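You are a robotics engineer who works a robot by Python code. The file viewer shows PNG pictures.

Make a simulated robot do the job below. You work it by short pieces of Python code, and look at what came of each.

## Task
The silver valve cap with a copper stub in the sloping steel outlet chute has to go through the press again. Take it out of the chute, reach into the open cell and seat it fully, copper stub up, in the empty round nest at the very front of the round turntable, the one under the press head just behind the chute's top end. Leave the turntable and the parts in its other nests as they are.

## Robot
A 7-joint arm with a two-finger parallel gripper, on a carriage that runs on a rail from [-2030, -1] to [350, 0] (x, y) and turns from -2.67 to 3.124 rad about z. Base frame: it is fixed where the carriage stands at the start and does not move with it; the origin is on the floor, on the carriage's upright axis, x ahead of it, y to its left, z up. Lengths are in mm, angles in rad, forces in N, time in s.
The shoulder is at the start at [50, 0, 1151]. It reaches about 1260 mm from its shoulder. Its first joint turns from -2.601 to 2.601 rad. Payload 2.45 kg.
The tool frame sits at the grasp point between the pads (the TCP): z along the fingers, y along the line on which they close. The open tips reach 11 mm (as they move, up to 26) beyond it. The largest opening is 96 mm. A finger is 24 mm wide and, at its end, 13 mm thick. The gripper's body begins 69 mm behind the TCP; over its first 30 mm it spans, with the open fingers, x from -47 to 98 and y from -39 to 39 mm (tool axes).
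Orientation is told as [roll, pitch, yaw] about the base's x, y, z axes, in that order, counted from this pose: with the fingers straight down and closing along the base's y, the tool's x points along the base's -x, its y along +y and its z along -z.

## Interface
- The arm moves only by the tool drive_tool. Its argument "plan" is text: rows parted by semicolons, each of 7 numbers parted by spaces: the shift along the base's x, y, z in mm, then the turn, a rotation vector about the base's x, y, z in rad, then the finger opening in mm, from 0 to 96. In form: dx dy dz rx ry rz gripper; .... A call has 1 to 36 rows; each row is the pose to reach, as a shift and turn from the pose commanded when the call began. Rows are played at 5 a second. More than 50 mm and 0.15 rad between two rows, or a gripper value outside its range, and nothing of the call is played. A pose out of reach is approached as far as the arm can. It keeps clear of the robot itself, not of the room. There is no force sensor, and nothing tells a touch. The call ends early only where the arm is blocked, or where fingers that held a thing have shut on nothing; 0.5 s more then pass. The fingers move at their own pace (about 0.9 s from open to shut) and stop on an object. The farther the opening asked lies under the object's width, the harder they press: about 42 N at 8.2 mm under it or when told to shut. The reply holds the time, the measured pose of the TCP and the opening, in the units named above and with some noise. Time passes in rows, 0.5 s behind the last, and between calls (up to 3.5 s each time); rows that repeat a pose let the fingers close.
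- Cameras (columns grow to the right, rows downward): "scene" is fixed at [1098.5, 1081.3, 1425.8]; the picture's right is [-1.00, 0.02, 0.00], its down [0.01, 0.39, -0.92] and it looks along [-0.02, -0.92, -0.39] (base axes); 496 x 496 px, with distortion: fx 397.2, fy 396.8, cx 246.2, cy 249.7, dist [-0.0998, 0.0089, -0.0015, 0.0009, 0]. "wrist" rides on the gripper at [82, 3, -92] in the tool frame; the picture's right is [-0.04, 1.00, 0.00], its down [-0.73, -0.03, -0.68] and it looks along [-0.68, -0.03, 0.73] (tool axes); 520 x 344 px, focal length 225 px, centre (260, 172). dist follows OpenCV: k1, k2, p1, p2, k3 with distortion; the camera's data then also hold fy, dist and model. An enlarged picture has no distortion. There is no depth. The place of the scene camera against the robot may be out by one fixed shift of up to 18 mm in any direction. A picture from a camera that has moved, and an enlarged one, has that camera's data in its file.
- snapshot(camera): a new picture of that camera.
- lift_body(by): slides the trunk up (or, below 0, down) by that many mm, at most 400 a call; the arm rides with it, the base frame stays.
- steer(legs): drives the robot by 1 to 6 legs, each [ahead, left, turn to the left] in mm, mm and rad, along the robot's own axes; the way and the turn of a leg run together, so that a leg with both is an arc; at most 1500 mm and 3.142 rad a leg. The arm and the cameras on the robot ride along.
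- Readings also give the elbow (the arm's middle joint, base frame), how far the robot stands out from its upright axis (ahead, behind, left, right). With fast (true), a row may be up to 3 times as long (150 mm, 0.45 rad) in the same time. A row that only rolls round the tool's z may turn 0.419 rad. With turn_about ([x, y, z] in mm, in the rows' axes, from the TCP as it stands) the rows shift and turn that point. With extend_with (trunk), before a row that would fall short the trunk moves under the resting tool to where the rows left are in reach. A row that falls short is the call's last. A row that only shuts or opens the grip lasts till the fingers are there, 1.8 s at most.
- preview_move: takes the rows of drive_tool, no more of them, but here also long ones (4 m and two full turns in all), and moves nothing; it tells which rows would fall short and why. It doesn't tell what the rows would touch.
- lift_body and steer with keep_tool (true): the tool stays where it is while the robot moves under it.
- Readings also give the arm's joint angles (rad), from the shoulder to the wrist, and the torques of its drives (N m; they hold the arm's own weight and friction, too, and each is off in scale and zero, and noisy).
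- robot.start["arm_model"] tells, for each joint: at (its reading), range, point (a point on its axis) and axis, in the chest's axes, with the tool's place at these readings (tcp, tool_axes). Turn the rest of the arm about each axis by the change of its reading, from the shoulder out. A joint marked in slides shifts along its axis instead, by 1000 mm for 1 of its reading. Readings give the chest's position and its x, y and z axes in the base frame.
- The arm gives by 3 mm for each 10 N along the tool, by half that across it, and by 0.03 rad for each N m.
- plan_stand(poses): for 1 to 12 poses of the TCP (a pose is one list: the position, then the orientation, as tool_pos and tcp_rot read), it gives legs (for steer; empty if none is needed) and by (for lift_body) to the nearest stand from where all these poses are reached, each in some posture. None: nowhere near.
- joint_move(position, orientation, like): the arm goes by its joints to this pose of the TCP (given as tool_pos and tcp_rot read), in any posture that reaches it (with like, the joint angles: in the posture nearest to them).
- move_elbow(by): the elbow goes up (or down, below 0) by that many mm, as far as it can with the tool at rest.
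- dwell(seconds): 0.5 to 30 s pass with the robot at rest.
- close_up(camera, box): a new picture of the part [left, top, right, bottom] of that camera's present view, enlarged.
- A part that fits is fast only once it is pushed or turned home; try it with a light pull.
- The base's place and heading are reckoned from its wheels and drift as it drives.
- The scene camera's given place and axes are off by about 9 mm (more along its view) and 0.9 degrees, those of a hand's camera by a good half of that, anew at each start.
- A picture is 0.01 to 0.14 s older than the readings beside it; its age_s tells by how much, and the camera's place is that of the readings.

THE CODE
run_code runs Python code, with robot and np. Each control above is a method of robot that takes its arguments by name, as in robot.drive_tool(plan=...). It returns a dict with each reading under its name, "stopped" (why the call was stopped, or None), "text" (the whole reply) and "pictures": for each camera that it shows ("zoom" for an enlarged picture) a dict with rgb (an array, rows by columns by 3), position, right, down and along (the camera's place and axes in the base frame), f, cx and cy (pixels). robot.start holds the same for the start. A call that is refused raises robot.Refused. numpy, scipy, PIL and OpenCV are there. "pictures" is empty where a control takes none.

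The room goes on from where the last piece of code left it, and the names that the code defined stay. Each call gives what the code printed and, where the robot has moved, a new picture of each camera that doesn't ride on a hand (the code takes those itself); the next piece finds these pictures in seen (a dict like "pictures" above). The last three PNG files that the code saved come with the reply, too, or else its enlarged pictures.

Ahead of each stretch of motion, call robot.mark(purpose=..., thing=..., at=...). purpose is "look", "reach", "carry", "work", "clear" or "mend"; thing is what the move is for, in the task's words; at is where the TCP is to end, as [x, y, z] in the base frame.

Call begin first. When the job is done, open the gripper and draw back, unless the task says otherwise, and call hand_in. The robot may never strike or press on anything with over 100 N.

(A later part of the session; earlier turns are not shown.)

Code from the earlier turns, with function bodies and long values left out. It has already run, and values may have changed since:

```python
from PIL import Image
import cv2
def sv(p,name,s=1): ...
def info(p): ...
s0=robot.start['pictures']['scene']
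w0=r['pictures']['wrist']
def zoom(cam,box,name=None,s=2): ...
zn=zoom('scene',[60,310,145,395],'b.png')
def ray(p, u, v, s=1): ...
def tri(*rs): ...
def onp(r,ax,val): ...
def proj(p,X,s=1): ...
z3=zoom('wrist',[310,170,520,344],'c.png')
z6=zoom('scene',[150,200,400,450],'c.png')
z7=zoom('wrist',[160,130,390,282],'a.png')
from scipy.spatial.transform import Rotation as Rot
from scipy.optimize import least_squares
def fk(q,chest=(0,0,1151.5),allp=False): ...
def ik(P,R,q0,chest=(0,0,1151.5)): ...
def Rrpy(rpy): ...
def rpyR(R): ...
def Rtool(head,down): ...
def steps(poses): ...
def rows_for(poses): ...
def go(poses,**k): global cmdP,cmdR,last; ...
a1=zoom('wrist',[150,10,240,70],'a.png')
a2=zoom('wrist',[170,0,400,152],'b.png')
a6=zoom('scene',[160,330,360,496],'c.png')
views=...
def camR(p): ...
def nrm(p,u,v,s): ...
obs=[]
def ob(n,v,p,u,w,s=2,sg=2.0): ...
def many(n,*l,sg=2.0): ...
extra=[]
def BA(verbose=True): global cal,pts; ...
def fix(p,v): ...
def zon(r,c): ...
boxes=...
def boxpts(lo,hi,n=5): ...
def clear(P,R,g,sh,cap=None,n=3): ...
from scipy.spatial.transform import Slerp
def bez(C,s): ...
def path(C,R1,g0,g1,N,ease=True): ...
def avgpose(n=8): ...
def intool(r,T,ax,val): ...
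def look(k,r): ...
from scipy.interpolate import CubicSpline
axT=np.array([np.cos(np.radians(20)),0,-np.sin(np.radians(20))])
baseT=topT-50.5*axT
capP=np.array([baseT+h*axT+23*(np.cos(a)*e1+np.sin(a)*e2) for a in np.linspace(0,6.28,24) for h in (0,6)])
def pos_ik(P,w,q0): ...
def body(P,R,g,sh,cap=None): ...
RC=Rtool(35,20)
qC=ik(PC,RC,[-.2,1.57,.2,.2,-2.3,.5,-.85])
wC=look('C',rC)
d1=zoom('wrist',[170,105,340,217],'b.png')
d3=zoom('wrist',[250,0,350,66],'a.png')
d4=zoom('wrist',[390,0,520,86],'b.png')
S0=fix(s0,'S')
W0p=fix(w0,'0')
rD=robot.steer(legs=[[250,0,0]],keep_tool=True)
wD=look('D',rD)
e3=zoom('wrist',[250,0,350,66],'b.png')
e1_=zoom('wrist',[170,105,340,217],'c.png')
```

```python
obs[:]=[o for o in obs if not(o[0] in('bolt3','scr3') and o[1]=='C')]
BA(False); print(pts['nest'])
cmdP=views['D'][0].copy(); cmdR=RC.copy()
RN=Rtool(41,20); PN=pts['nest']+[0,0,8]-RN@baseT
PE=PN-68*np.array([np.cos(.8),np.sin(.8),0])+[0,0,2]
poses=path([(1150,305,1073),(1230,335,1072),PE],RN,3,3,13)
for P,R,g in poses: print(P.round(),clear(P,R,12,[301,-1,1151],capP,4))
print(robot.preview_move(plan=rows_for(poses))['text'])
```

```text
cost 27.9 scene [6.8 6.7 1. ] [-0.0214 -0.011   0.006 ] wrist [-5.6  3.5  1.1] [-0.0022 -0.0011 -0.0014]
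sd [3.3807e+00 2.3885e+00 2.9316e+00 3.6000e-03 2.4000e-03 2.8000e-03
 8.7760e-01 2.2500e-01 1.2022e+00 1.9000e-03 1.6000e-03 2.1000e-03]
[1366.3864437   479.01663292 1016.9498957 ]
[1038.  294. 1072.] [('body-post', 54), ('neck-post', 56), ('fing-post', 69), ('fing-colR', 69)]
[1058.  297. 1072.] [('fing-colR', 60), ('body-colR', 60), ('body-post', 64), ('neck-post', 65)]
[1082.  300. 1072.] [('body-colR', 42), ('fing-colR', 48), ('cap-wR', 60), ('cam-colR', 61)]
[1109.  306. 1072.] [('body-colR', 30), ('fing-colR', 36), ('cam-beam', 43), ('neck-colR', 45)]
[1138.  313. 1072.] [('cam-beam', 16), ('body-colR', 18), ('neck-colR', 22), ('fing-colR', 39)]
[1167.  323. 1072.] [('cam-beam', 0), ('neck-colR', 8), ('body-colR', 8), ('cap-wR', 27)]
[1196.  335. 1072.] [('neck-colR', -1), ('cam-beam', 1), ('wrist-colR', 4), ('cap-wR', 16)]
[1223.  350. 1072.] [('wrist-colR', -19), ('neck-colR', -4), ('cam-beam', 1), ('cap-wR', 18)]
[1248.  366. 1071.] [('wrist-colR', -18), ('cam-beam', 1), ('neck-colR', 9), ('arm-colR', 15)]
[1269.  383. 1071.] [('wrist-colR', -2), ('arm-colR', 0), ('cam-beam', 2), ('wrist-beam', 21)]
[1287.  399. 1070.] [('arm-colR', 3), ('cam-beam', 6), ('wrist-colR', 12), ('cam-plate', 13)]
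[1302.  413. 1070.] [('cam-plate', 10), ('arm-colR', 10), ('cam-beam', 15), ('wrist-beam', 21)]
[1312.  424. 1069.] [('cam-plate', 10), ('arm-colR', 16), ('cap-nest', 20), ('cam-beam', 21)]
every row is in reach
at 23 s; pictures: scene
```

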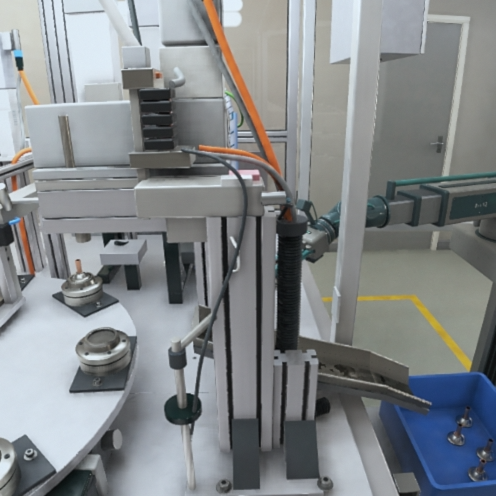

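```python
Z7=fix(z7,'0');A2=fix(a2,'A');WC=fix(wC,'C');Z3=fix(z3,'0');Z6=fix(z6,'S')
def plane(p,a,b):
    o,d1=ray(p,*a,2);_,d2=ray(p,*b,2);n=np.cross(d1,d2);return o,n/np.linalg.norm(n)
def hit(r,pl):
    o,d=r; return (o+d*((pl[0]-o)@pl[1])/(d@pl[1])).round(1)
pl=plane(WC,(770,410),(1040,262))
print('cable centre',[hit(ray(A2,u,v,2),pl) for u,v in ((556,500),(585,300),(603,0))],[hit(ray(Z3,u,v,2),pl) for u,v in ((178,150),(228,440))])
print('cable +y edge',[onp(ray(A2,u,v,2),0,1105) for u,v in ((538,500),(566,300),(580,0))],[onp(ray(Z3,u,v,2),0,1105) for u,v in ((190,150),(245,440))])
pl=plane(WC,(764,346),(1040,46))
print('col far edge',[hit(ray(A2,u,v,2),pl) for u,v in ((535,480),(556,130))],hit(ray(Z6,181,170,2),pl))
```

```text
cable centre [array([1121.7,  189.8,  940.4]), array([1115.9,  185.6, 1048.9]), array([1092.2,  191.2, 1161.2])] [array([1115.3,  189.9,  992.6]), array([1098. ,  186.5, 1181.3])]
cable +y edge [array([1105. ,  199.9,  953.2]), array([1105. ,  194.3, 1054.7]), array([1105. ,  197.9, 1157.7])] [array([1105. ,  195.5, 1000.7]), array([1105. ,  196.2, 1178.9])]
col far edge [array([1205.9,  197.5,  889.7]), array([1219.7,  198.2, 1075.1])] [1219.3  198.6 1088.7]
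at 23 s; pictures: none, as the robot has not moved
```

```python
boxes['colR']=([1082,120,850],[1222,200,1500]); boxes['beam']=([1125,120,1223],[1230,390,1400])
def keypath(keys,ds,g0,g1):
    keys=np.array(keys,float)
    def pose(k):
        R=Rtool(k[2],k[3]); P=np.r_[k[:2]+216.5*R[:2,2],k[4]]; return P,R
    X=np.array([pose(k)[0] for k in keys]); L=np.r_[0,np.cumsum(np.linalg.norm(np.diff(X,axis=0),axis=1))]; cs=CubicSpline(L,keys,bc_type='natural')
    ts_=np.cumsum(ds)/np.sum(ds)
    return [(*pose(cs(t*L[-1])),g0+(g1-g0)*t) for t in ts_]
W=cmdP-216.5*cmdR[:,2]
keys=[(W[0],W[1],35,20,cmdP[2]),(930,203,30,17,1075),(1000,239,27,15.5,1077),(1058,281,28.5,16,1076),(1105,303,31.5,18,1073),(1138,312,35,20,1069)]
poses=keypath(keys,[10,18,25]+[28]*8+[24,17,9],3,3); q=np.array(rD['joint angles'])
for P,R,g in poses:
    q=ik(P,R,q,chest=(251,-1,1151)); print(P.round(),q[4:].round(2),clear(P,R,12,[301,-1,1151],capP,4))
print(robot.preview_move(plan=rows_for(poses))['text'])
```

```text
[1032.  294. 1072.] [-2.45  0.44 -0.74] [('body-post', 49), ('neck-post', 53), ('fing-post', 63), ('lowbox-post', 70)]
[1050.  296. 1073.] [-2.46  0.42 -0.73] [('body-post', 55), ('neck-post', 56), ('fing-colR', 65), ('body-colR', 66)]
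[1074.  300. 1074.] [-2.48  0.39 -0.71] [('body-colR', 51), ('fing-colR', 56), ('cap-wR', 63), ('neck-post', 63)]
[1101.  305. 1075.] [-2.5   0.35 -0.67] [('body-colR', 41), ('fing-colR', 47), ('cap-wR', 53), ('neck-colR', 59)]
[1129.  311. 1076.] [-2.54  0.33 -0.63] [('body-colR', 35), ('cam-beam', 40), ('neck-colR', 42), ('cap-wR', 43)]
[1155.  319. 1076.] [-2.59  0.3  -0.58] [('cam-beam', 18), ('body-colR', 32), ('cap-wR', 32), ('neck-colR', 33)]
[1180.  330. 1077.] [-2.63  0.29 -0.53] [('cam-beam', 8), ('cap-wR', 22), ('neck-colR', 33), ('body-colR', 37)]
[1202.  346. 1077.] [-2.66  0.28 -0.5 ] [('cam-beam', 8), ('cap-wR', 14), ('wrist-colR', 32), ('neck-colR', 37)]
[1223.  364. 1077.] [-2.67  0.28 -0.5 ] [('cam-beam', 8), ('cap-wR', 18), ('wrist-colR', 30), ('cam-plate', 38)]
[1244.  383. 1076.] [-2.66  0.3  -0.51] [('cam-beam', 9), ('cam-plate', 21), ('lowbox-wR', 35), ('wrist-colR', 35)]
[1265.  399. 1075.] [-2.63  0.32 -0.53] [('cam-plate', 9), ('cam-beam', 9), ('lowbox-wR', 28), ('arm-post', 34)]
[1284.  413. 1072.] [-2.59  0.36 -0.58] [('cam-plate', 9), ('cam-beam', 10), ('cap-nest', 25), ('lowbox-wR', 28)]
[1298.  423. 1070.] [-2.55  0.4  -0.63] [('cam-plate', 10), ('cam-beam', 19), ('cap-nest', 22), ('wrist-beam', 30)]
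[1305.  429. 1069.] [-2.53  0.42 -0.66] [('cam-plate', 10), ('cap-nest', 20), ('cam-beam', 24), ('wrist-beam', 29)]
every row is in reach
at 23 s; pictures: scene
```

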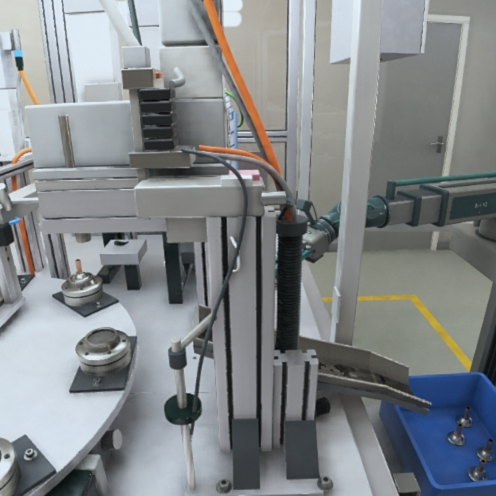

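```python
keys=[(W[0],W[1],35,20,cmdP[2]),(930,203,30,17,1075),(1000,238,27,15.5,1076),(1058,280,28.5,16,1075),(1105,303,31.5,18,1071),(1138,312,35,20,1067)]
poses=keypath(keys,[10,18,25]+[28]*8+[24,17,9],3,3); inposes=poses
robot.mark(purpose='carry',thing='silver valve cap to the empty front nest',at=[1359,473,1053])
rE=go(poses)
wE=look('E',rE); sv(wE,'a.png',2)
u,v=proj(fix(wE,'D') if False else wE,pts['nest']); print(u,v)
f1=zoom('wrist',[int(u-72),int(v-42),int(u+64),int(v+48)],'b.png')
f2=zoom('scene',[70,270,175,375],'c.png')
```

```text
t: 25.8
tool_pos: [1305.2, 428.2, 1066.9]
tcp_rot: [-0.01, 1.219, -2.542]
width: 12.0
joint angles: [-0.36, 1.56, 0.216, 0.216, -2.532, 0.419, -0.651]
joint torques: [-0.93, 42.29, -1.36, -0.94, 0.12, -1.2, -0.24]
elbow: [1045.3, 278.1, 1142.7]
joints allow a turn about the tool's z of: [3.665, -2.269]
trunk travel left (down, up): [-656.0, 54.0]
robot x, y, heading: [248.8, -0.8, 0.001]
stands out: [1087.0, 2492.0, 461.0, 218.0]
chest position: [251.2, -1.1, 1150.7]
chest axes: [[1.0, -0.0015, -0.0002], [0.0015, 1.0, -0.0001], [0.0002, 0.0001, 1.0]]
stopped None err [ 0.5 -0.5 -0.1] [ 0.001  0.004 -0.002]
254.97370729456003 116.61565402223471
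at 26 s; pictures: scene, a.png, b.png, c.png
```

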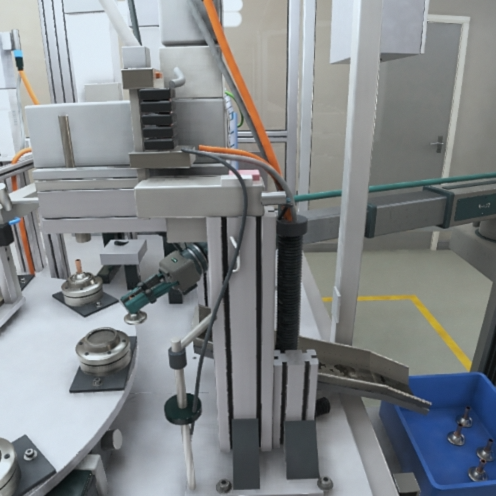

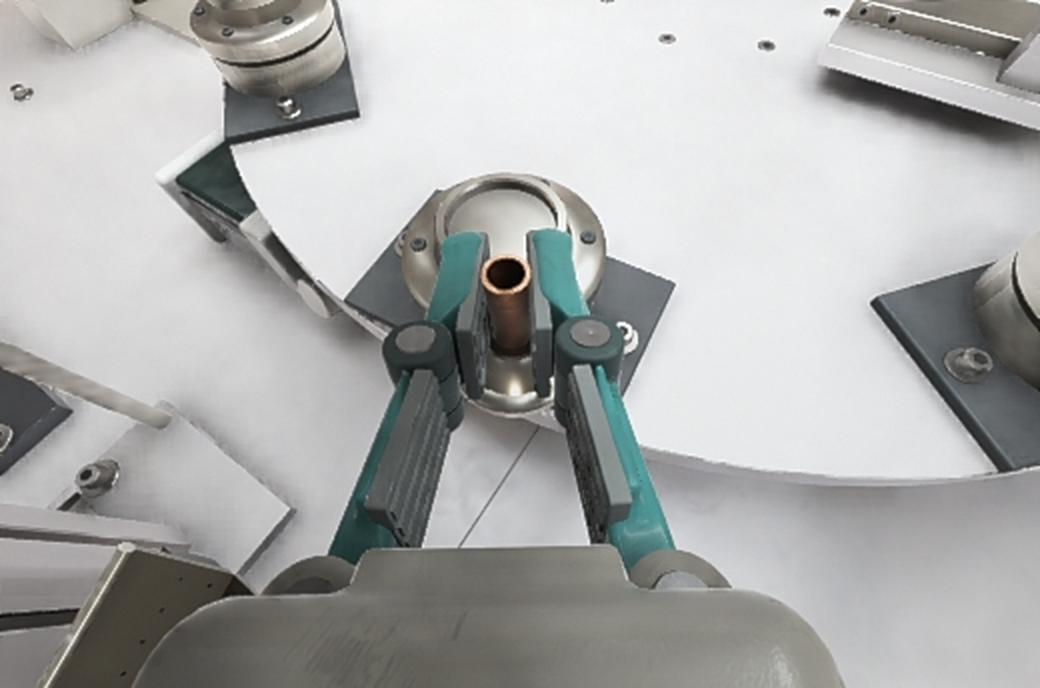

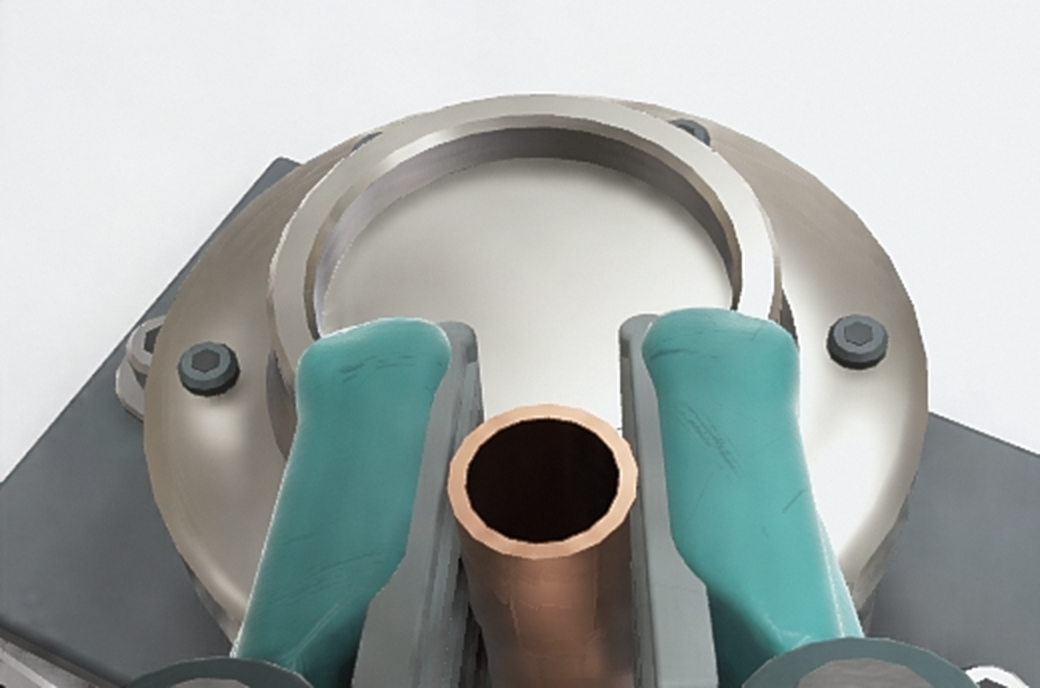

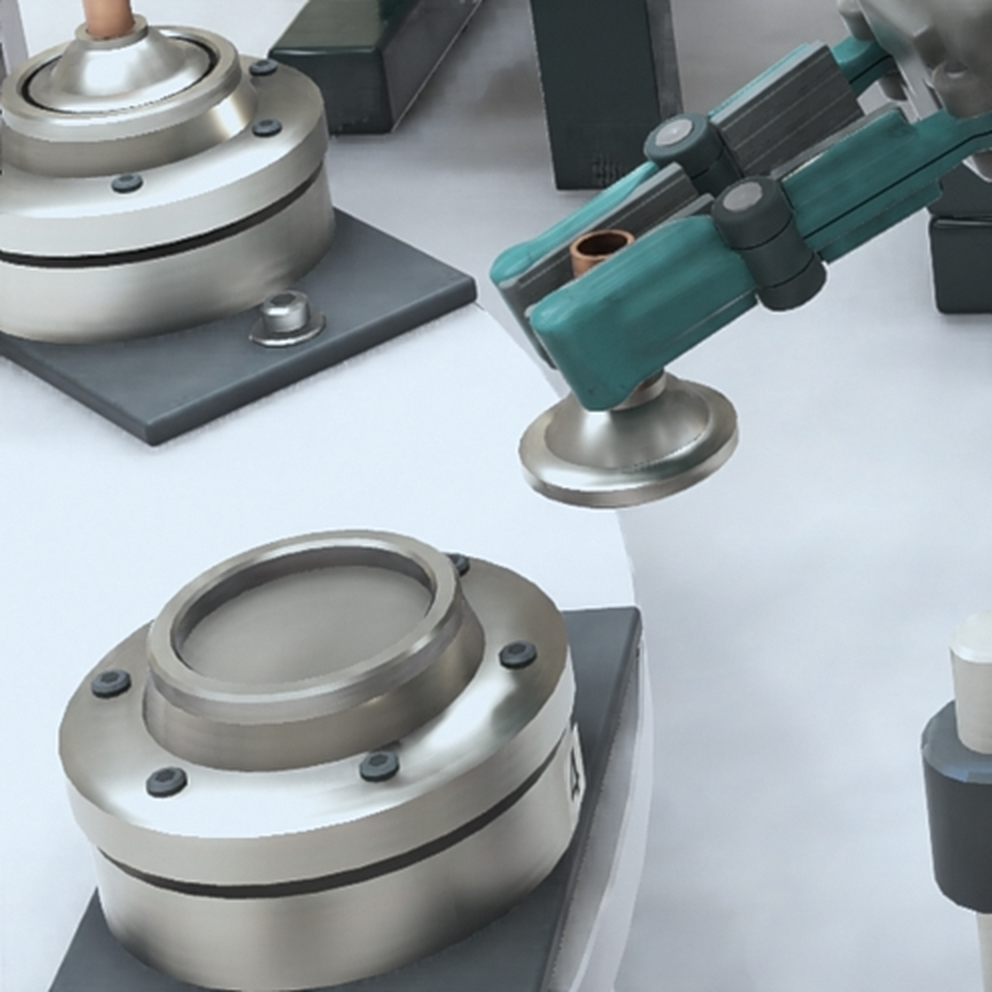

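```python
f3=zoom('scene',[112,288,160,336],'a.png')
many('n2',('E',f1,206,361)); many('p2bolt',('E',wE,980,359)); many('p2a',('E',wE,872,302),sg=3)
many('T:E:pinL',('S',f2,741,196),('E',e1_,230,394));many('T:E:pinR',('S',f2,674,131),('E',e1_,767,377))
many('T:E:top',('S',f2,602,245),('E',f1,543,481))
many('bolt4',('E',wE,88,475),('S',a6,317,841))
ob6=nrm(f1,857,333,2); ob4=nrm(zn,326,497,2); ob5=nrm(zn,259,379,2)
def hexa(X,C,T):
    c=X['n2']+X['n3']-X['n1']; r=[]
    c=np.r_[X['nest'][:2],X['n2'][2]]
    rot=lambda k: c+Rot.from_euler('z',60*k,degrees=True).apply(X['n2']-c)
    r+=list((rot(1)-X['n1'])/.2)+list((rot(2)-X['n3'])/.2)
    for k,v,xy,s in ((3,'E',ob6,.0012),(4,'S',ob5,.0006),(5,'S',ob4,.0006)):
        q=C[v][1].T@(rot(k)-C[v][0]); r+=list((q[:2]/q[2]-xy)/s)
    return r
extra[:]=[hexa]
BA()
```

```text
cost 33.4 scene [7.6 8.4 1.9] [-0.0213 -0.0106  0.0059] wrist [-5.6  3.4  0.7] [-0.0023 -0.0005 -0.0015]
sd [2.4772e+00 1.6156e+00 2.3890e+00 3.0000e-03 1.9000e-03 2.3000e-03
 7.7030e-01 1.9500e-01 1.0056e+00 1.4000e-03 1.4000e-03 1.6000e-03]
B2 [1287.9   42.8  939.8] [8.9 2.2 5.3] [('0', 0.6), ('A', 0.5)] 
B3 [1286.   -24.5  854.2] [9.3 3.2 6.9] [('0', 0.3), ('A', 0.3)] 
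T:A:pinL [ 737.4  279.4 1202.3] [1.  0.7 1. ] [('S', 1.0), ('A', 0.1)] [ 12.8 -48.4 -26.2]
T:A:pinR [ 745.6  183.2 1201.6] [1.1 0.6 1. ] [('S', 1.4), ('A', 0.3)] [ 12.7  48.2 -26. ]
T:B:pinL [827.6 471.7 977.9] [0.9 0.5 0.8] [('S', 0.3), ('B', 0.6)] [ 13.5 -34.9 -21.9]
T:B:pinR [833.7 402.6 977.5] [0.9 0.5 0.8] [('S', 0.3), ('B', 0.7)] [ 13.4  34.6 -22. ]
T:E:pinL [1282.1  435.  1086.3] [0.8 0.6 0.9] [('S', 0.4), ('E', 0.1)] [ 13.3 -18.5 -21. ]
T:E:pinR [1303.3  404.6 1086.3] [0.8 0.5 0.9] [('S', 0.4), ('E', 0.1)] [ 13.3  18.6 -21. ]
T:E:top [1312.6  433.6 1074.8] [0.8 0.6 1. ] [('S', 0.2), ('E', 0.0)] [10.8  0.1  5.7]
T:G:pinL [903.8 473.5 943.7] [0.9 0.4 0.8] [('S', 0.6), ('G', 0.3)] [ 13.6 -28.7 -21.2]
T:G:pinR [908.8 416.2 944.9] [0.9 0.4 0.8] [('S', 0.4), ('G', 0.2)] [ 13.5  28.8 -21.2]
bolt [981.3 673.1 872.4] [1.  0.7 1. ] [('S', 0.1), ('0', 0.5), ('A', 0.5), ('B', 0.6), ('G', 0.9)] 
bolt2 [961.7 755.3 877.4] [3.6 6.6 4.5] [('B', 0.0), ('A', 0.0)] 
bolt3 [1113.3  761.3  874.4] [3.8 4.5 2.9] [('B', 0.9), ('A', 0.3), ('G', 0.2)] 
bolt4 [1140.2  672.9  872. ] [1.  1.1 1.4] [('E', 0.2), ('S', 0.1)] 
brk [826.  354.4 843. ] [1.  0.7 1.9] [('0', 1.0), ('A', 0.5), ('B', 0.7)] 
chutetopfar [1195.9  380.7 1025.7] [1.8 1.  1.3] [('S', 0.8), ('A', 0.6), ('C', 0.6)] 
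clip [1104.8  194.4  922.8] [11.9  1.7 10.5] [('0', 0.1), ('A', 0.1)] 
collar [939.8 448.6 909.4] [0.9 0.4 0.8] [('B', 0.3), ('S', 0.3), ('G', 0.0)] 
colplate [1080.9  213.8  861.5] [1.3 0.9 1.8] [('0', 0.7), ('A', 0.7), ('G', 0.1), ('C', 0.5), ('D', 0.5)] 
endfar [726.8 372.8 843.8] [1.8 2.3 2.2] [('S', 0.5), ('0', 1.0)] 
endnear [728.4 493.1 846.5] [1.7 2.  2.1] [('S', 0.2), ('0', 0.4)] 
four [1318.7  472.6  971.8] [4.2 2.4 2.5] [('C', 0.2), ('A', 0.1), ('D', 0.1)] 
hole [1222.3   36.9  847.7] [2.6 1.5 2.7] [('0', 0.5), ('A', 0.8), ('C', 0.3), ('D', 0.5)] 
kink2L [1009.3  497.6  951.7] [2.7 1.7 1.9] [('G', 0.2), ('A', 0.2)] 
kinkfar [829.  383.9 903. ] [1.  0.8 1.3] [('S', 0.1), ('0', 0.1), ('A', 0.1)] 
kinknear [829.4 500.7 903.5] [1.2 1.1 1.2] [('S', 0.5), ('0', 0.5)] 
n1 [1327.4  475.6 1004.7] [0.8 0.6 0.9] [('S', 0.3), ('A', 0.5)] 
n2 [1344.2  512.  1004.8] [0.8 0.6 0.9] [('S', 0.3), ('A', 0.4), ('E', 0.4)] 
n3 [1350.4  442.8 1004.8] [0.8 0.6 0.9] [('S', 1.6), ('A', 0.1)] 
nbolt [1373.8  413.4  970.6] [6.1 2.2 3.1] [('C', 0.5), ('A', 0.7), ('D', 0.1)] 
nest [1367.3  479.2 1016.8] [0.8 0.6 1.1] [('S', 0.5), ('A', 0.4)] 
nplate [1327.7  395.6  960.8] [1.  0.7 1. ] [('S', 0.8), ('A', 0.9), ('C', 0.6), ('D', 0.4)] 
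p2a [1468.1  312.4  961.5] [2.2 1.7 2.1] [('S', 0.8), ('A', 1.7), ('E', 1.7)] 
p2b [1409.3  238.5  960.7] [2.2 1.1 1.5] [('S', 0.0), ('A', 0.7), ('C', 0.3)] 
p2bolt [1450.   267.   970.4] [1.4 0.8 1.1] [('S', 0.6), ('A', 1.8), ('C', 0.3), ('E', 0.5)] 
post1 [859.1 314.9 845.8] [ 6.4  4.7 15.7] [('0', 0.0), ('A', 0.0)] 
post2 [857.5 350.9 849.5] [ 6.8  6.3 16.7] [('0', 0.3), ('A', 0.2)] 
post3 [893.9 314.5 848.7] [13.   8.  26.7] [('0', 0.9), ('A', 0.6)] 
prof1 [ 991.3  596.9 1038.5] [1.2 1.  1.1] [('S', 0.1), ('0', 0.5), ('A', 0.5)] 
prof2 [ 990.   559.2 1039.1] [1.4 1.3 1.2] [('S', 0.1), ('0', 0.3), ('A', 0.2)] 
scr1 [935.1 323.  848.9] [1.  0.6 1.3] [('0', 0.1), ('0', 0.3), ('A', 0.3), ('G', 0.1)] 
scr2 [1220.9  323.8  848.9] [1.  0.6 1.2] [('0', 0.5), ('A', 0.1), ('S', 0.7), ('C', 0.4), ('D', 0.4)] 
scr3 [1112.1  842.1  867.7] [5.5 7.7 4.8] [('B', 0.4), ('A', 0.2)] 
stubtop [931.5 448.5 940. ] [0.9 0.3 0.8] [('S', 0.9), ('0', 1.3), ('B', 0.3), ('G', 0.5)] 
tab [911.5 400.9 986.4] [1.2 0.7 1. ] [('G', 0.7), ('B', 0.9), ('S', 0.9)]
at 26 s; pictures: a.png
```

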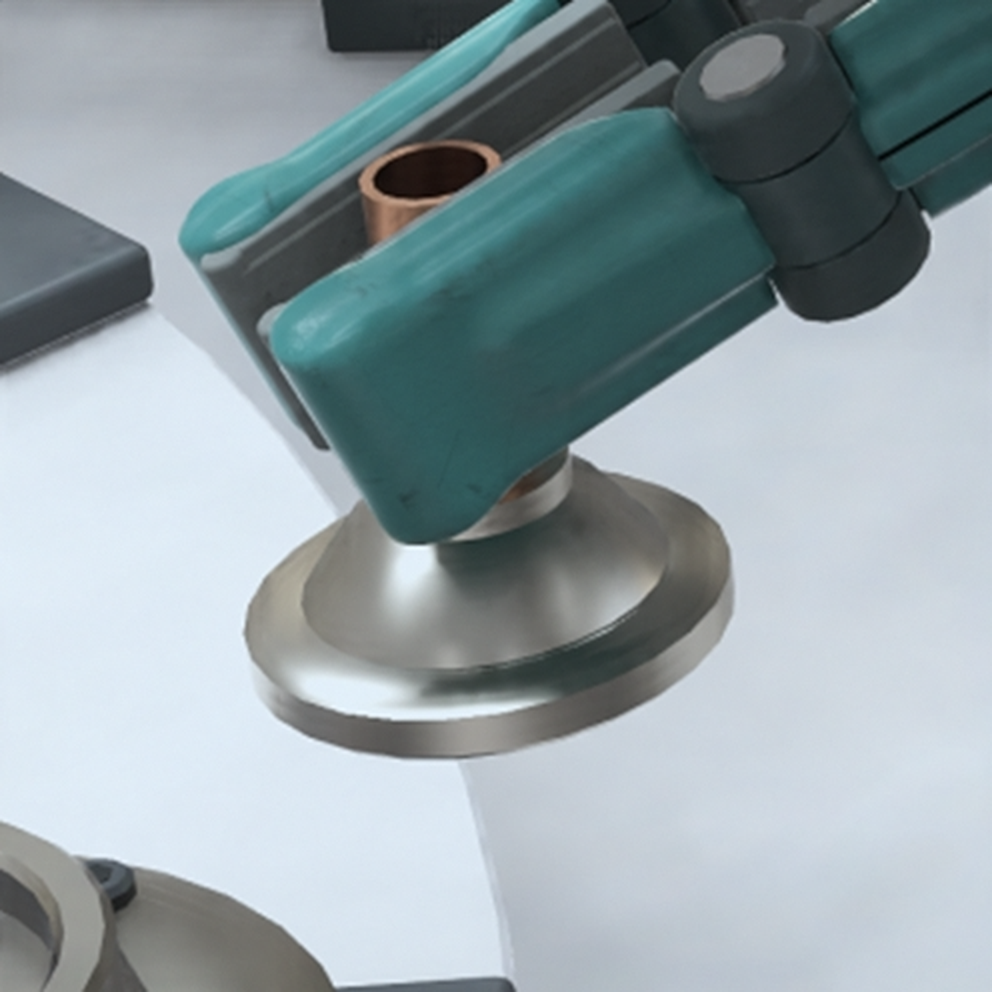

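```python
def circ(c,r,ax=(0,0,1),n=60):
    ax=np.array(ax,float); a=np.cross(ax,[0,1,0.1]);a/=np.linalg.norm(a);b=np.cross(ax,a); t=np.linspace(0,2*np.pi,n,endpoint=False)
    return np.array(c)+r*(np.outer(np.cos(t),a)+np.outer(np.sin(t),b))
def draw(p,cs_,name):
    im=cv2.resize(p['rgb'],None,fx=2,fy=2,interpolation=cv2.INTER_CUBIC)
    for X,col in cs_:
        for x in X: cv2.circle(im,tuple(int(round(a)) for a in proj(p,x,2)),1,col,-1)
    Image.fromarray(im).save(name)
F1=fix(f1,'E');F2=fix(f2,'S');F3=fix(f3,'S');E1=fix(e1_,'E');ZN=fix(zn,'S')
PE_,RE_=cal['T']['E']; N=pts['nest']; top=pts['T:E:top']; axw=RE_@axT
def fitc(data,c0,r0,fixr=None):
    def f(x):
        return [np.linalg.norm((lambda o,d:o+d*(x[2]-o[2])/d[2])(*ray(p,u,v,2))[:2]-x[:2])-(fixr or x[3]) for p,l in data for u,v in l]
    s=least_squares(f,np.r_[c0,r0]); return s.x.round(2),np.abs(s.fun).max().round(2)
print('floor',fitc([(F1,[(326,300),(355,237),(440,178),(540,157),(640,178),(710,235),(732,290)]),(ZN,[(347,345),(400,290),(480,255),(560,243),(620,256),(645,275)])],N-[0,0,6],24))
print('rim top',fitc([(F3,[(245,630),(275,681),(340,712),(430,721),(540,708),(640,672),(710,615),(731,560),(700,503),(640,480),(275,565)]),(E1,[(400,585),(450,610),(520,622),(590,611),(640,582)])],top-47*axw,23))
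print('rim bottom',fitc([(F3,[(258,692),(300,733),(370,754),(450,758),(560,742),(650,706),(720,645)]),(E1,[(420,605),(470,628),(520,635),(590,625),(640,600)])],top-50*axw,23))
print('pred base',top-50.5*axw,axw)
red,grn,blu=(255,0,0),(0,200,0),(0,0,255)
cs_=[(circ(N,25),red),(circ(N-[0,0,6],24),grn),(circ(top-50.5*axw,23,axw),blu)]
draw(F1,cs_,'a.png');draw(F2,cs_,'b.png')
```

```text
floor (array([1367.37,  479.18, 1011.25,   24.68]), np.float64(0.71))
rim top (array([1311.73,  434.83, 1030.21,   22.52]), np.float64(0.35))
rim bottom (array([1311.88,  434.21, 1025.48,   22.23]), np.float64(0.19))
pred base [1312.44102674  433.65518312 1024.27530496] [ 3.31591493e-03 -5.26520928e-04  9.99994364e-01]
at 26 s; pictures: a.png, b.png
```

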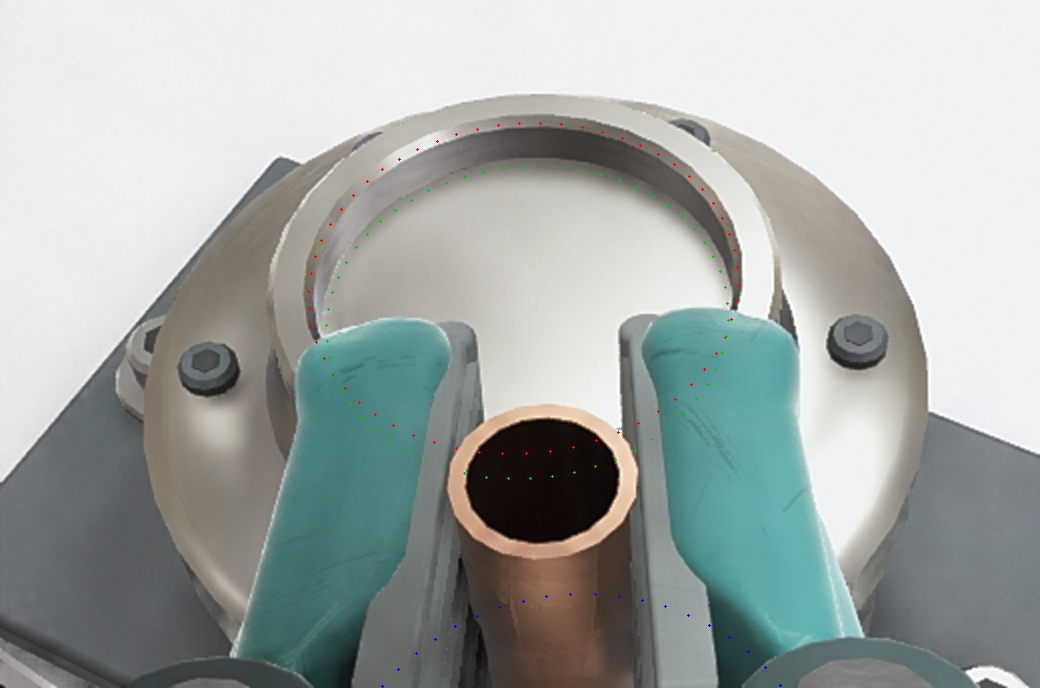

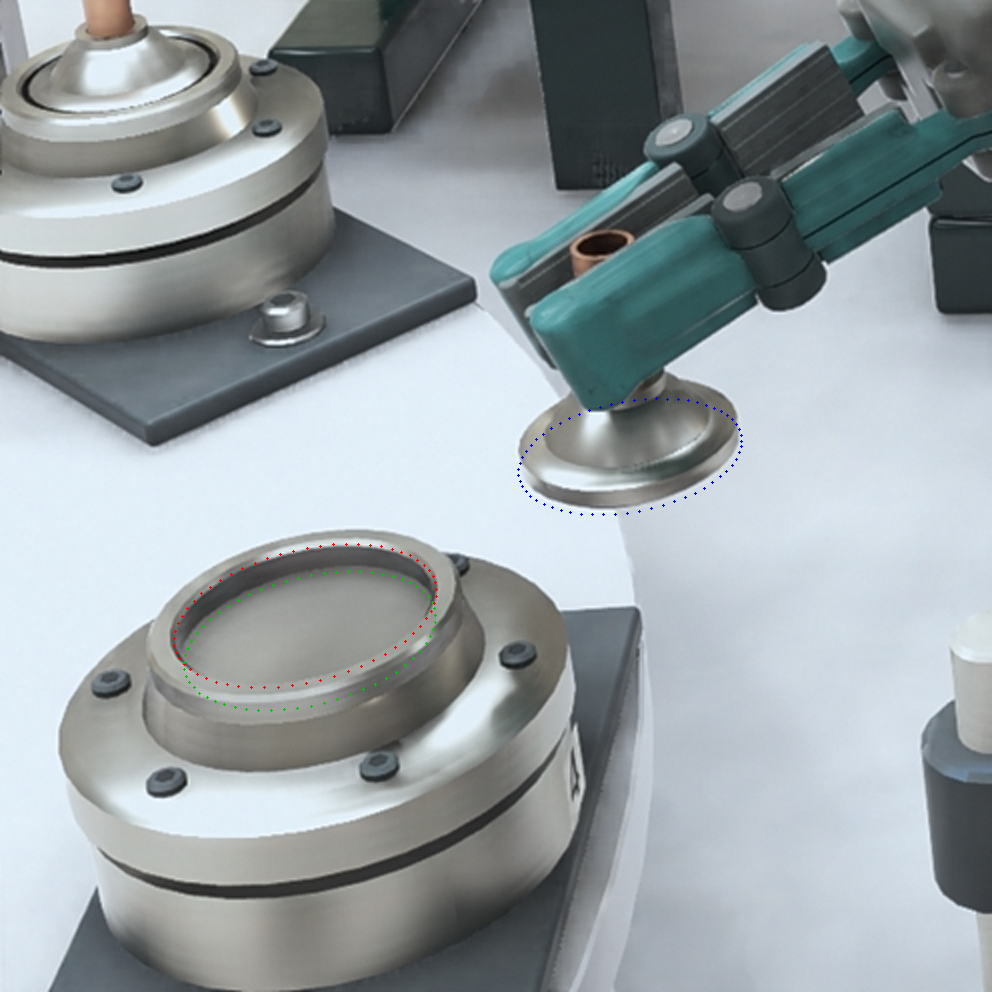

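```python
baseT=RE_.T@(np.array([1311.95,434.15,1025.4])-PE_); print(baseT)
off=cmdP-PE_; print('cmd - true',off)
RN=Rtool(40,20); PN=np.array([1367.35,479.2,1022.0])-RN@baseT+off
poses=path([(cmdP+PN)/2+[-2,2,1.5],PN],RN,3,3,6)
for P,R,g in poses: print(P.round(1),clear(P,R,12,[301,-1,1151],capP,6))
```

```text
[-35.63835712  -0.5896511   22.48912403]
cmd - true [-0.43931896  0.16506425  0.39914896]
[1311.   434.5 1066.9] [('cam-plate', 13), ('cap-nest', 18), ('cam-beam', 30), ('wrist-beam', 32), ('arm-post', 36), ('lowbox-wR', 36)]
[1320.5  442.8 1066.6] [('cam-plate', 13), ('cap-nest', 18), ('wrist-beam', 32), ('arm-post', 35), ('cam-beam', 36), ('arm-beam', 38)]
[1331.7  452.  1066. ] [('cam-plate', 13), ('cap-nest', 17), ('wrist-beam', 32), ('arm-post', 34), ('arm-beam', 39), ('fing-nest', 39)]
[1343.2  460.9 1065.2] [('cam-plate', 14), ('cap-nest', 16), ('cam-ram', 32), ('wrist-beam', 33), ('arm-post', 33), ('fing-nest', 39)]
[1353.4  468.3 1064.3] [('cam-plate', 15), ('cap-nest', 15), ('cam-ram', 21), ('arm-beam', 28), ('arm-post', 33), ('wrist-beam', 34)]
[1360.4  473.2 1063.6] [('cam-ram', 13), ('cap-nest', 15), ('cam-plate', 16), ('arm-beam', 20), ('arm-post', 33), ('wrist-beam', 35)]
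at 26 s; pictures: none, as the robot has not moved
```

```python
robot.mark(purpose='carry',thing='silver valve cap to the empty front nest',at=(PN-[0,0,11]).round(1).tolist())
rF=go(poses)
wF=look('F',rF)
m1=zoom('wrist',[155,125,355,257],'a.png')
m2=zoom('scene',[68,285,138,355],'b.png')
m3=zoom('scene',[50,200,230,380],'c.png')
```

```text
t: 27.6
tool_pos: [1360.7, 473.6, 1063.0]
tcp_rot: [0.006, 1.222, -2.442]
width: 12.0
joint angles: [-0.367, 1.557, 0.253, 0.253, -2.402, 0.466, -0.803]
joint torques: [-1.08, 44.42, -1.76, -1.2, 0.29, -1.29, -0.2]
elbow: [1111.3, 309.0, 1142.0]
joints allow a turn about the tool's z of: [3.84, -2.094]
trunk travel left (down, up): [-656.0, 54.0]
robot x, y, heading: [248.8, -0.8, 0.001]
stands out: [1142.0, 2492.0, 508.0, 218.0]
chest position: [251.0, -1.2, 1150.7]
chest axes: [[1.0, -0.0015, 0.0], [0.0015, 1.0, 0.0], [0.0, 0.0, 1.0]]
stopped None err [ 0.3  0.4 -0.6] [-0.001 -0.002 -0.004]
at 28 s; pictures: scene, a.png, b.png, c.png
```

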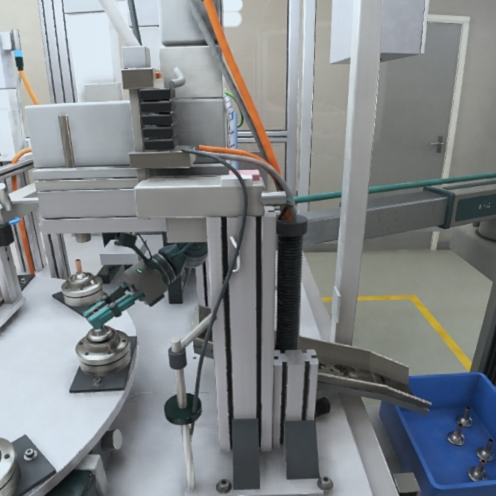

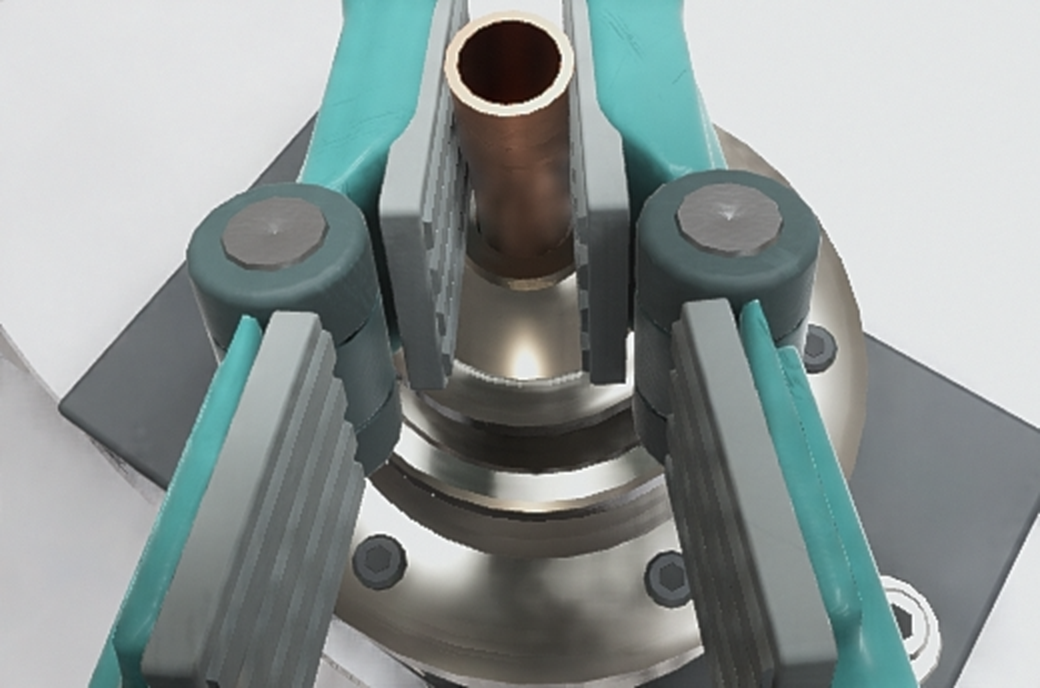

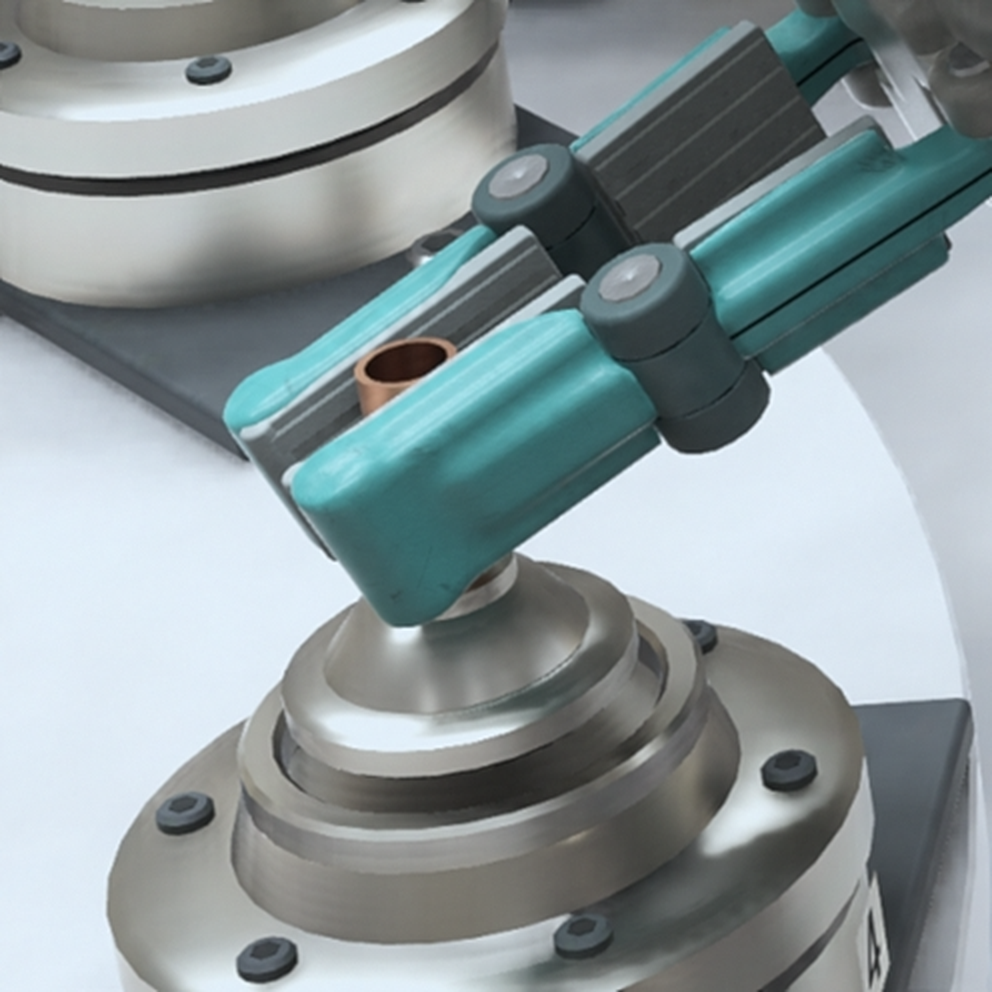

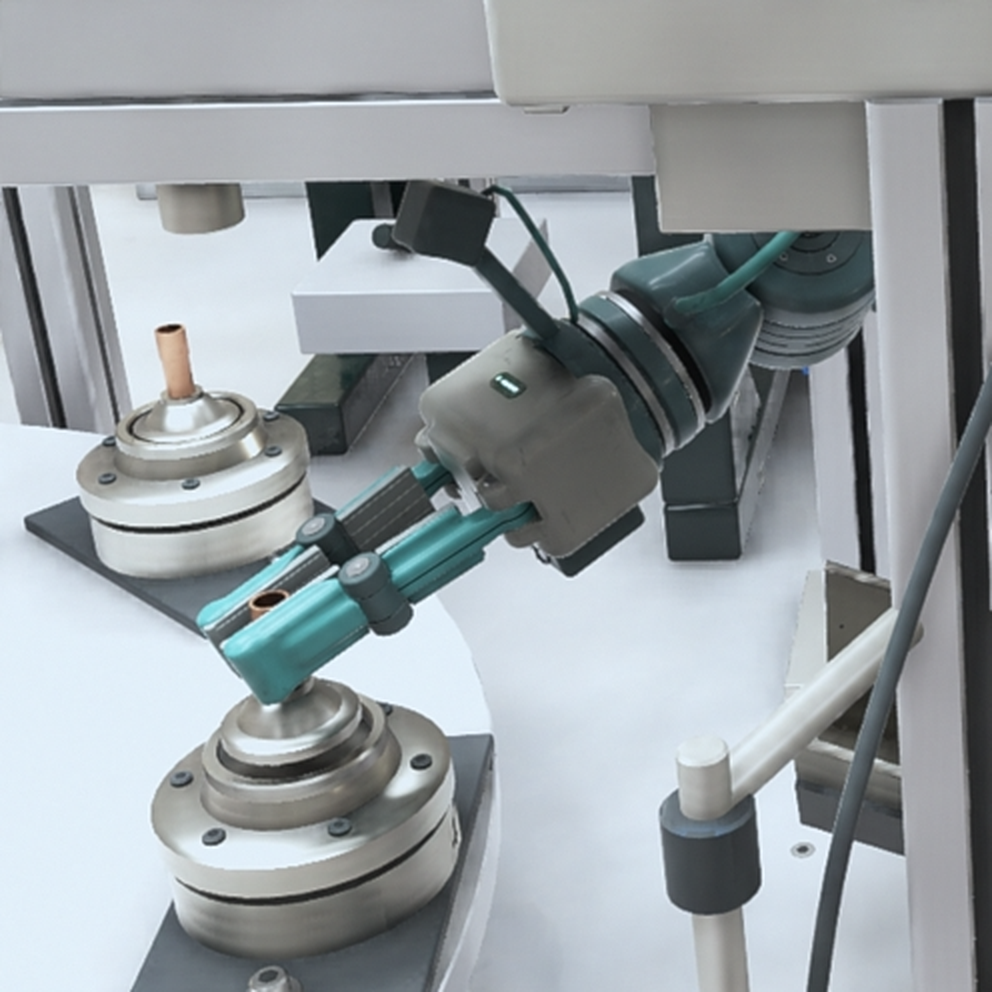

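```python
many('n1',('F',m1,379,560)); many('n3',('F',m1,671,577))
many('T:F:pinL',('S',m2,630,276),('F',m1,273,230));many('T:F:pinR',('S',m2,519,175),('F',m1,729,216)); many('T:F:top',('S',m2,408,363),('F',m1,510,63))
BA(False)
PF_,RF_=cal['T']['F']; print('nest',pts['nest'],'top',pts['T:F:top'],'base',PF_+RF_@baseT,'tcp',PF_,cmdP)
M1=fix(m1,'F');M2=fix(m2,'S');E1=fix(e1_,'F')
print('rim bottom',fitc([(M2,[(290,730),(325,760),(380,775),(440,777),(520,763),(585,732),(628,690)]),(E1,[(420,605),(470,628),(520,635),(590,625),(640,600)])],PF_+RF_@baseT,22.3,22.3))
```

```text
cost 34.1 scene [8.1 8.1 2.1] [-0.0209 -0.0105  0.0055] wrist [-5.6  3.4  0.9] [-0.0029 -0.0007 -0.0011]
sd [2.3014e+00 1.4811e+00 2.2672e+00 3.0000e-03 1.9000e-03 2.2000e-03
 7.0160e-01 1.7950e-01 9.2400e-01 1.2000e-03 1.3000e-03 1.5000e-03]
nest [1367.56715974  479.02668136 1016.75586892] top [1368.04328825  479.90214268 1071.23618653] base [1367.29258994  480.10565254 1022.09347045] tcp [1360.78238895  473.98424612 1063.28019832] [1360.43833181  473.16438355 1063.57998358]
rim bottom (array([1367.07,  480.58, 1022.05,   22.3 ]), np.float64(0.7))
at 28 s; pictures: none, as the robot has not moved
```

```python
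P0=cmdP+[0.3,-1.0,0]
robot.mark(purpose='carry',thing='silver valve cap into the empty front nest',at=(P0-[0,0,13]).round(1).tolist())
rI=go([(P0-[0,0,d],RN,3) for d in (2,5,8,10.5,12,13)])
wI=look('I',rI)
n1_=zoom('wrist',[155,125,355,257],'a.png')
n2_=zoom('scene',[68,285,138,355],'b.png')
```

```text
t: 29.0
tool_pos: [1360.5, 471.6, 1052.9]
tcp_rot: [0.003, 1.224, -2.447]
width: 12.0
joint angles: [-0.365, 1.546, 0.253, 0.253, -2.377, 0.456, -0.827]
joint torques: [-1.71, 36.58, -1.33, -2.06, 0.12, -0.35, -0.21]
elbow: [1108.5, 310.9, 1131.9]
joints allow a turn about the tool's z of: [3.84, -2.094]
trunk travel left (down, up): [-656.0, 54.0]
robot x, y, heading: [248.8, -0.8, 0.001]
stands out: [1142.0, 2492.0, 506.0, 219.0]
chest position: [250.7, -1.4, 1150.8]
chest axes: [[1.0, -0.0015, 0.0003], [0.0015, 1.0, 0.0001], [-0.0003, -0.0001, 1.0]]
stopped None err [-0.2 -0.6  2.3] [ 0.001 -0.002 -0.006]
at 29 s; pictures: scene, a.png, b.png
```

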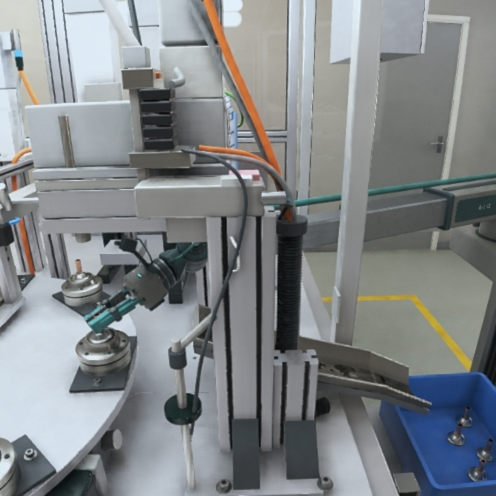

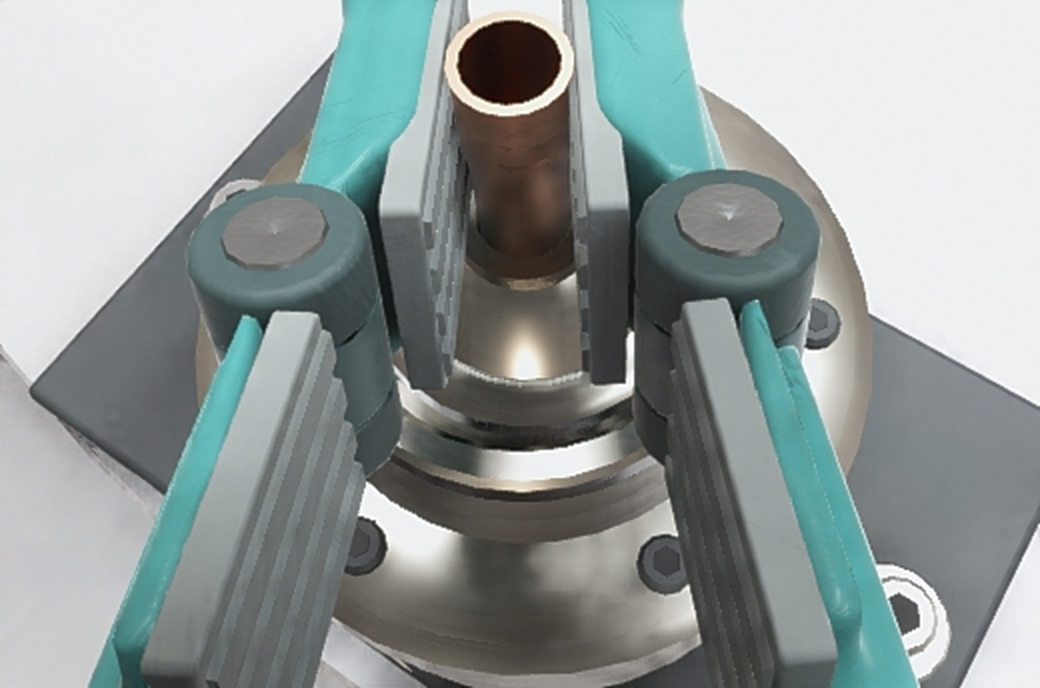

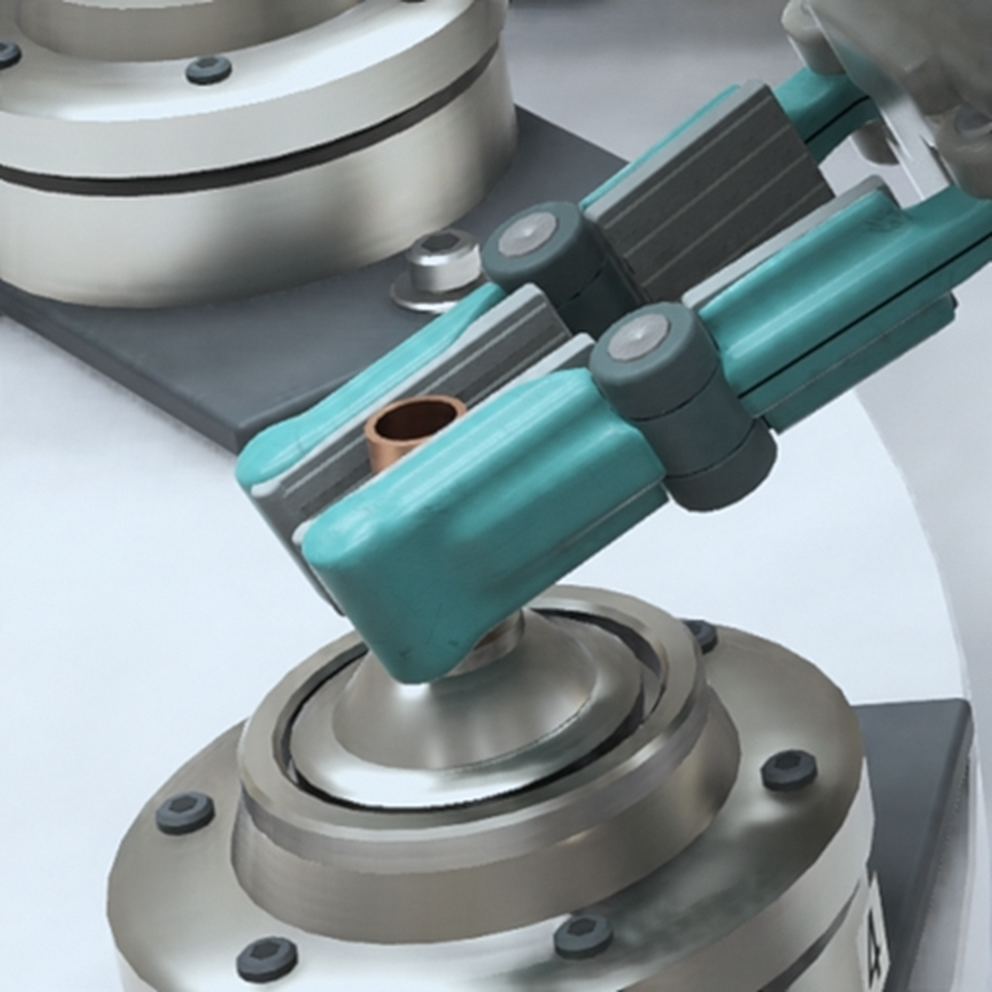

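```python
P1=cmdP+[0,0,2.0]; hd=np.array([np.cos(np.radians(40)),np.sin(np.radians(40)),0])
PEo,REo=inposes[-1][0],inposes[-1][1]
sl=Slerp([0,1],Rot.from_matrix([RN,REo]))
poses=[(P1,RN,3),(P1,RN,32),(P1-6*hd+[0,0,3],RN,32),(P1-18*hd+[0,0,8],RN,32),(P1-34*hd+[0,0,12],sl(.25).as_matrix(),32),(P1-52*hd+[0,0,14],sl(.65).as_matrix(),32),(PEo,REo,32)]
poses[0]=(P1,RN,14)
for P,R,g in poses: print(P.round(1),clear(P,R,g,[301,-1,1151],None,4))
robot.mark(purpose='clear',thing='silver valve cap seated in the nest',at=PEo.round(1).tolist())
rJ=go(poses)
wJ=look('J',rJ)
j1=zoom('wrist',[182,60,318,150],'a.png')
j2=zoom('scene',[55,255,165,365],'b.png')
j3=zoom('scene',[75,305,125,355],'c.png')
```

```text
[1360.7  472.2 1052.6] [('cam-ram', 18), ('arm-beam', 25), ('fing-nest', 26), ('cam-plate', 27)]
[1360.7  472.2 1052.6] [('cam-ram', 18), ('arm-beam', 25), ('fing-nest', 26), ('cam-plate', 27)]
[1356.1  468.3 1055.6] [('cam-ram', 22), ('cam-plate', 24), ('arm-beam', 27), ('fing-nest', 29)]
[1346.9  460.6 1060.6] [('cam-plate', 19), ('cam-ram', 30), ('arm-beam', 33), ('fing-nest', 34)]
[1334.7  450.3 1064.6] [('cam-plate', 15), ('wrist-beam', 34), ('arm-colR', 37), ('fing-nest', 38)]
[1320.9  438.7 1066.6] [('cam-plate', 13), ('wrist-beam', 32), ('cam-beam', 35), ('arm-colR', 38)]
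[1304.7  428.7 1067. ] [('cam-plate', 12), ('cam-beam', 26), ('wrist-beam', 31), ('lowbox-wR', 33)]
t: 31.4
tool_pos: [1303.6, 429.9, 1066.5]
tcp_rot: [-0.004, 1.225, -2.54]
width: 31.7
joint angles: [-0.36, 1.559, 0.216, 0.216, -2.531, 0.414, -0.654]
joint torques: [-1.26, 39.65, -1.2, -0.84, 0.11, -1.36, -0.12]
elbow: [1041.1, 276.8, 1144.1]
joints allow a turn about the tool's z of: [3.665, -2.269]
trunk travel left (down, up): [-656.0, 54.0]
robot x, y, heading: [248.8, -0.8, 0.001]
stands out: [1092.0, 2492.0, 471.0, 218.0]
chest position: [251.1, -1.1, 1150.7]
chest axes: [[1.0, -0.0015, -0.0001], [0.0015, 1.0, -0.0001], [0.0001, 0.0001, 1.0]]
stopped None err [-1.1  1.2 -0.5] [ 0.003 -0.002 -0.006]
at 31 s; pictures: scene, a.png, b.png, c.png
```

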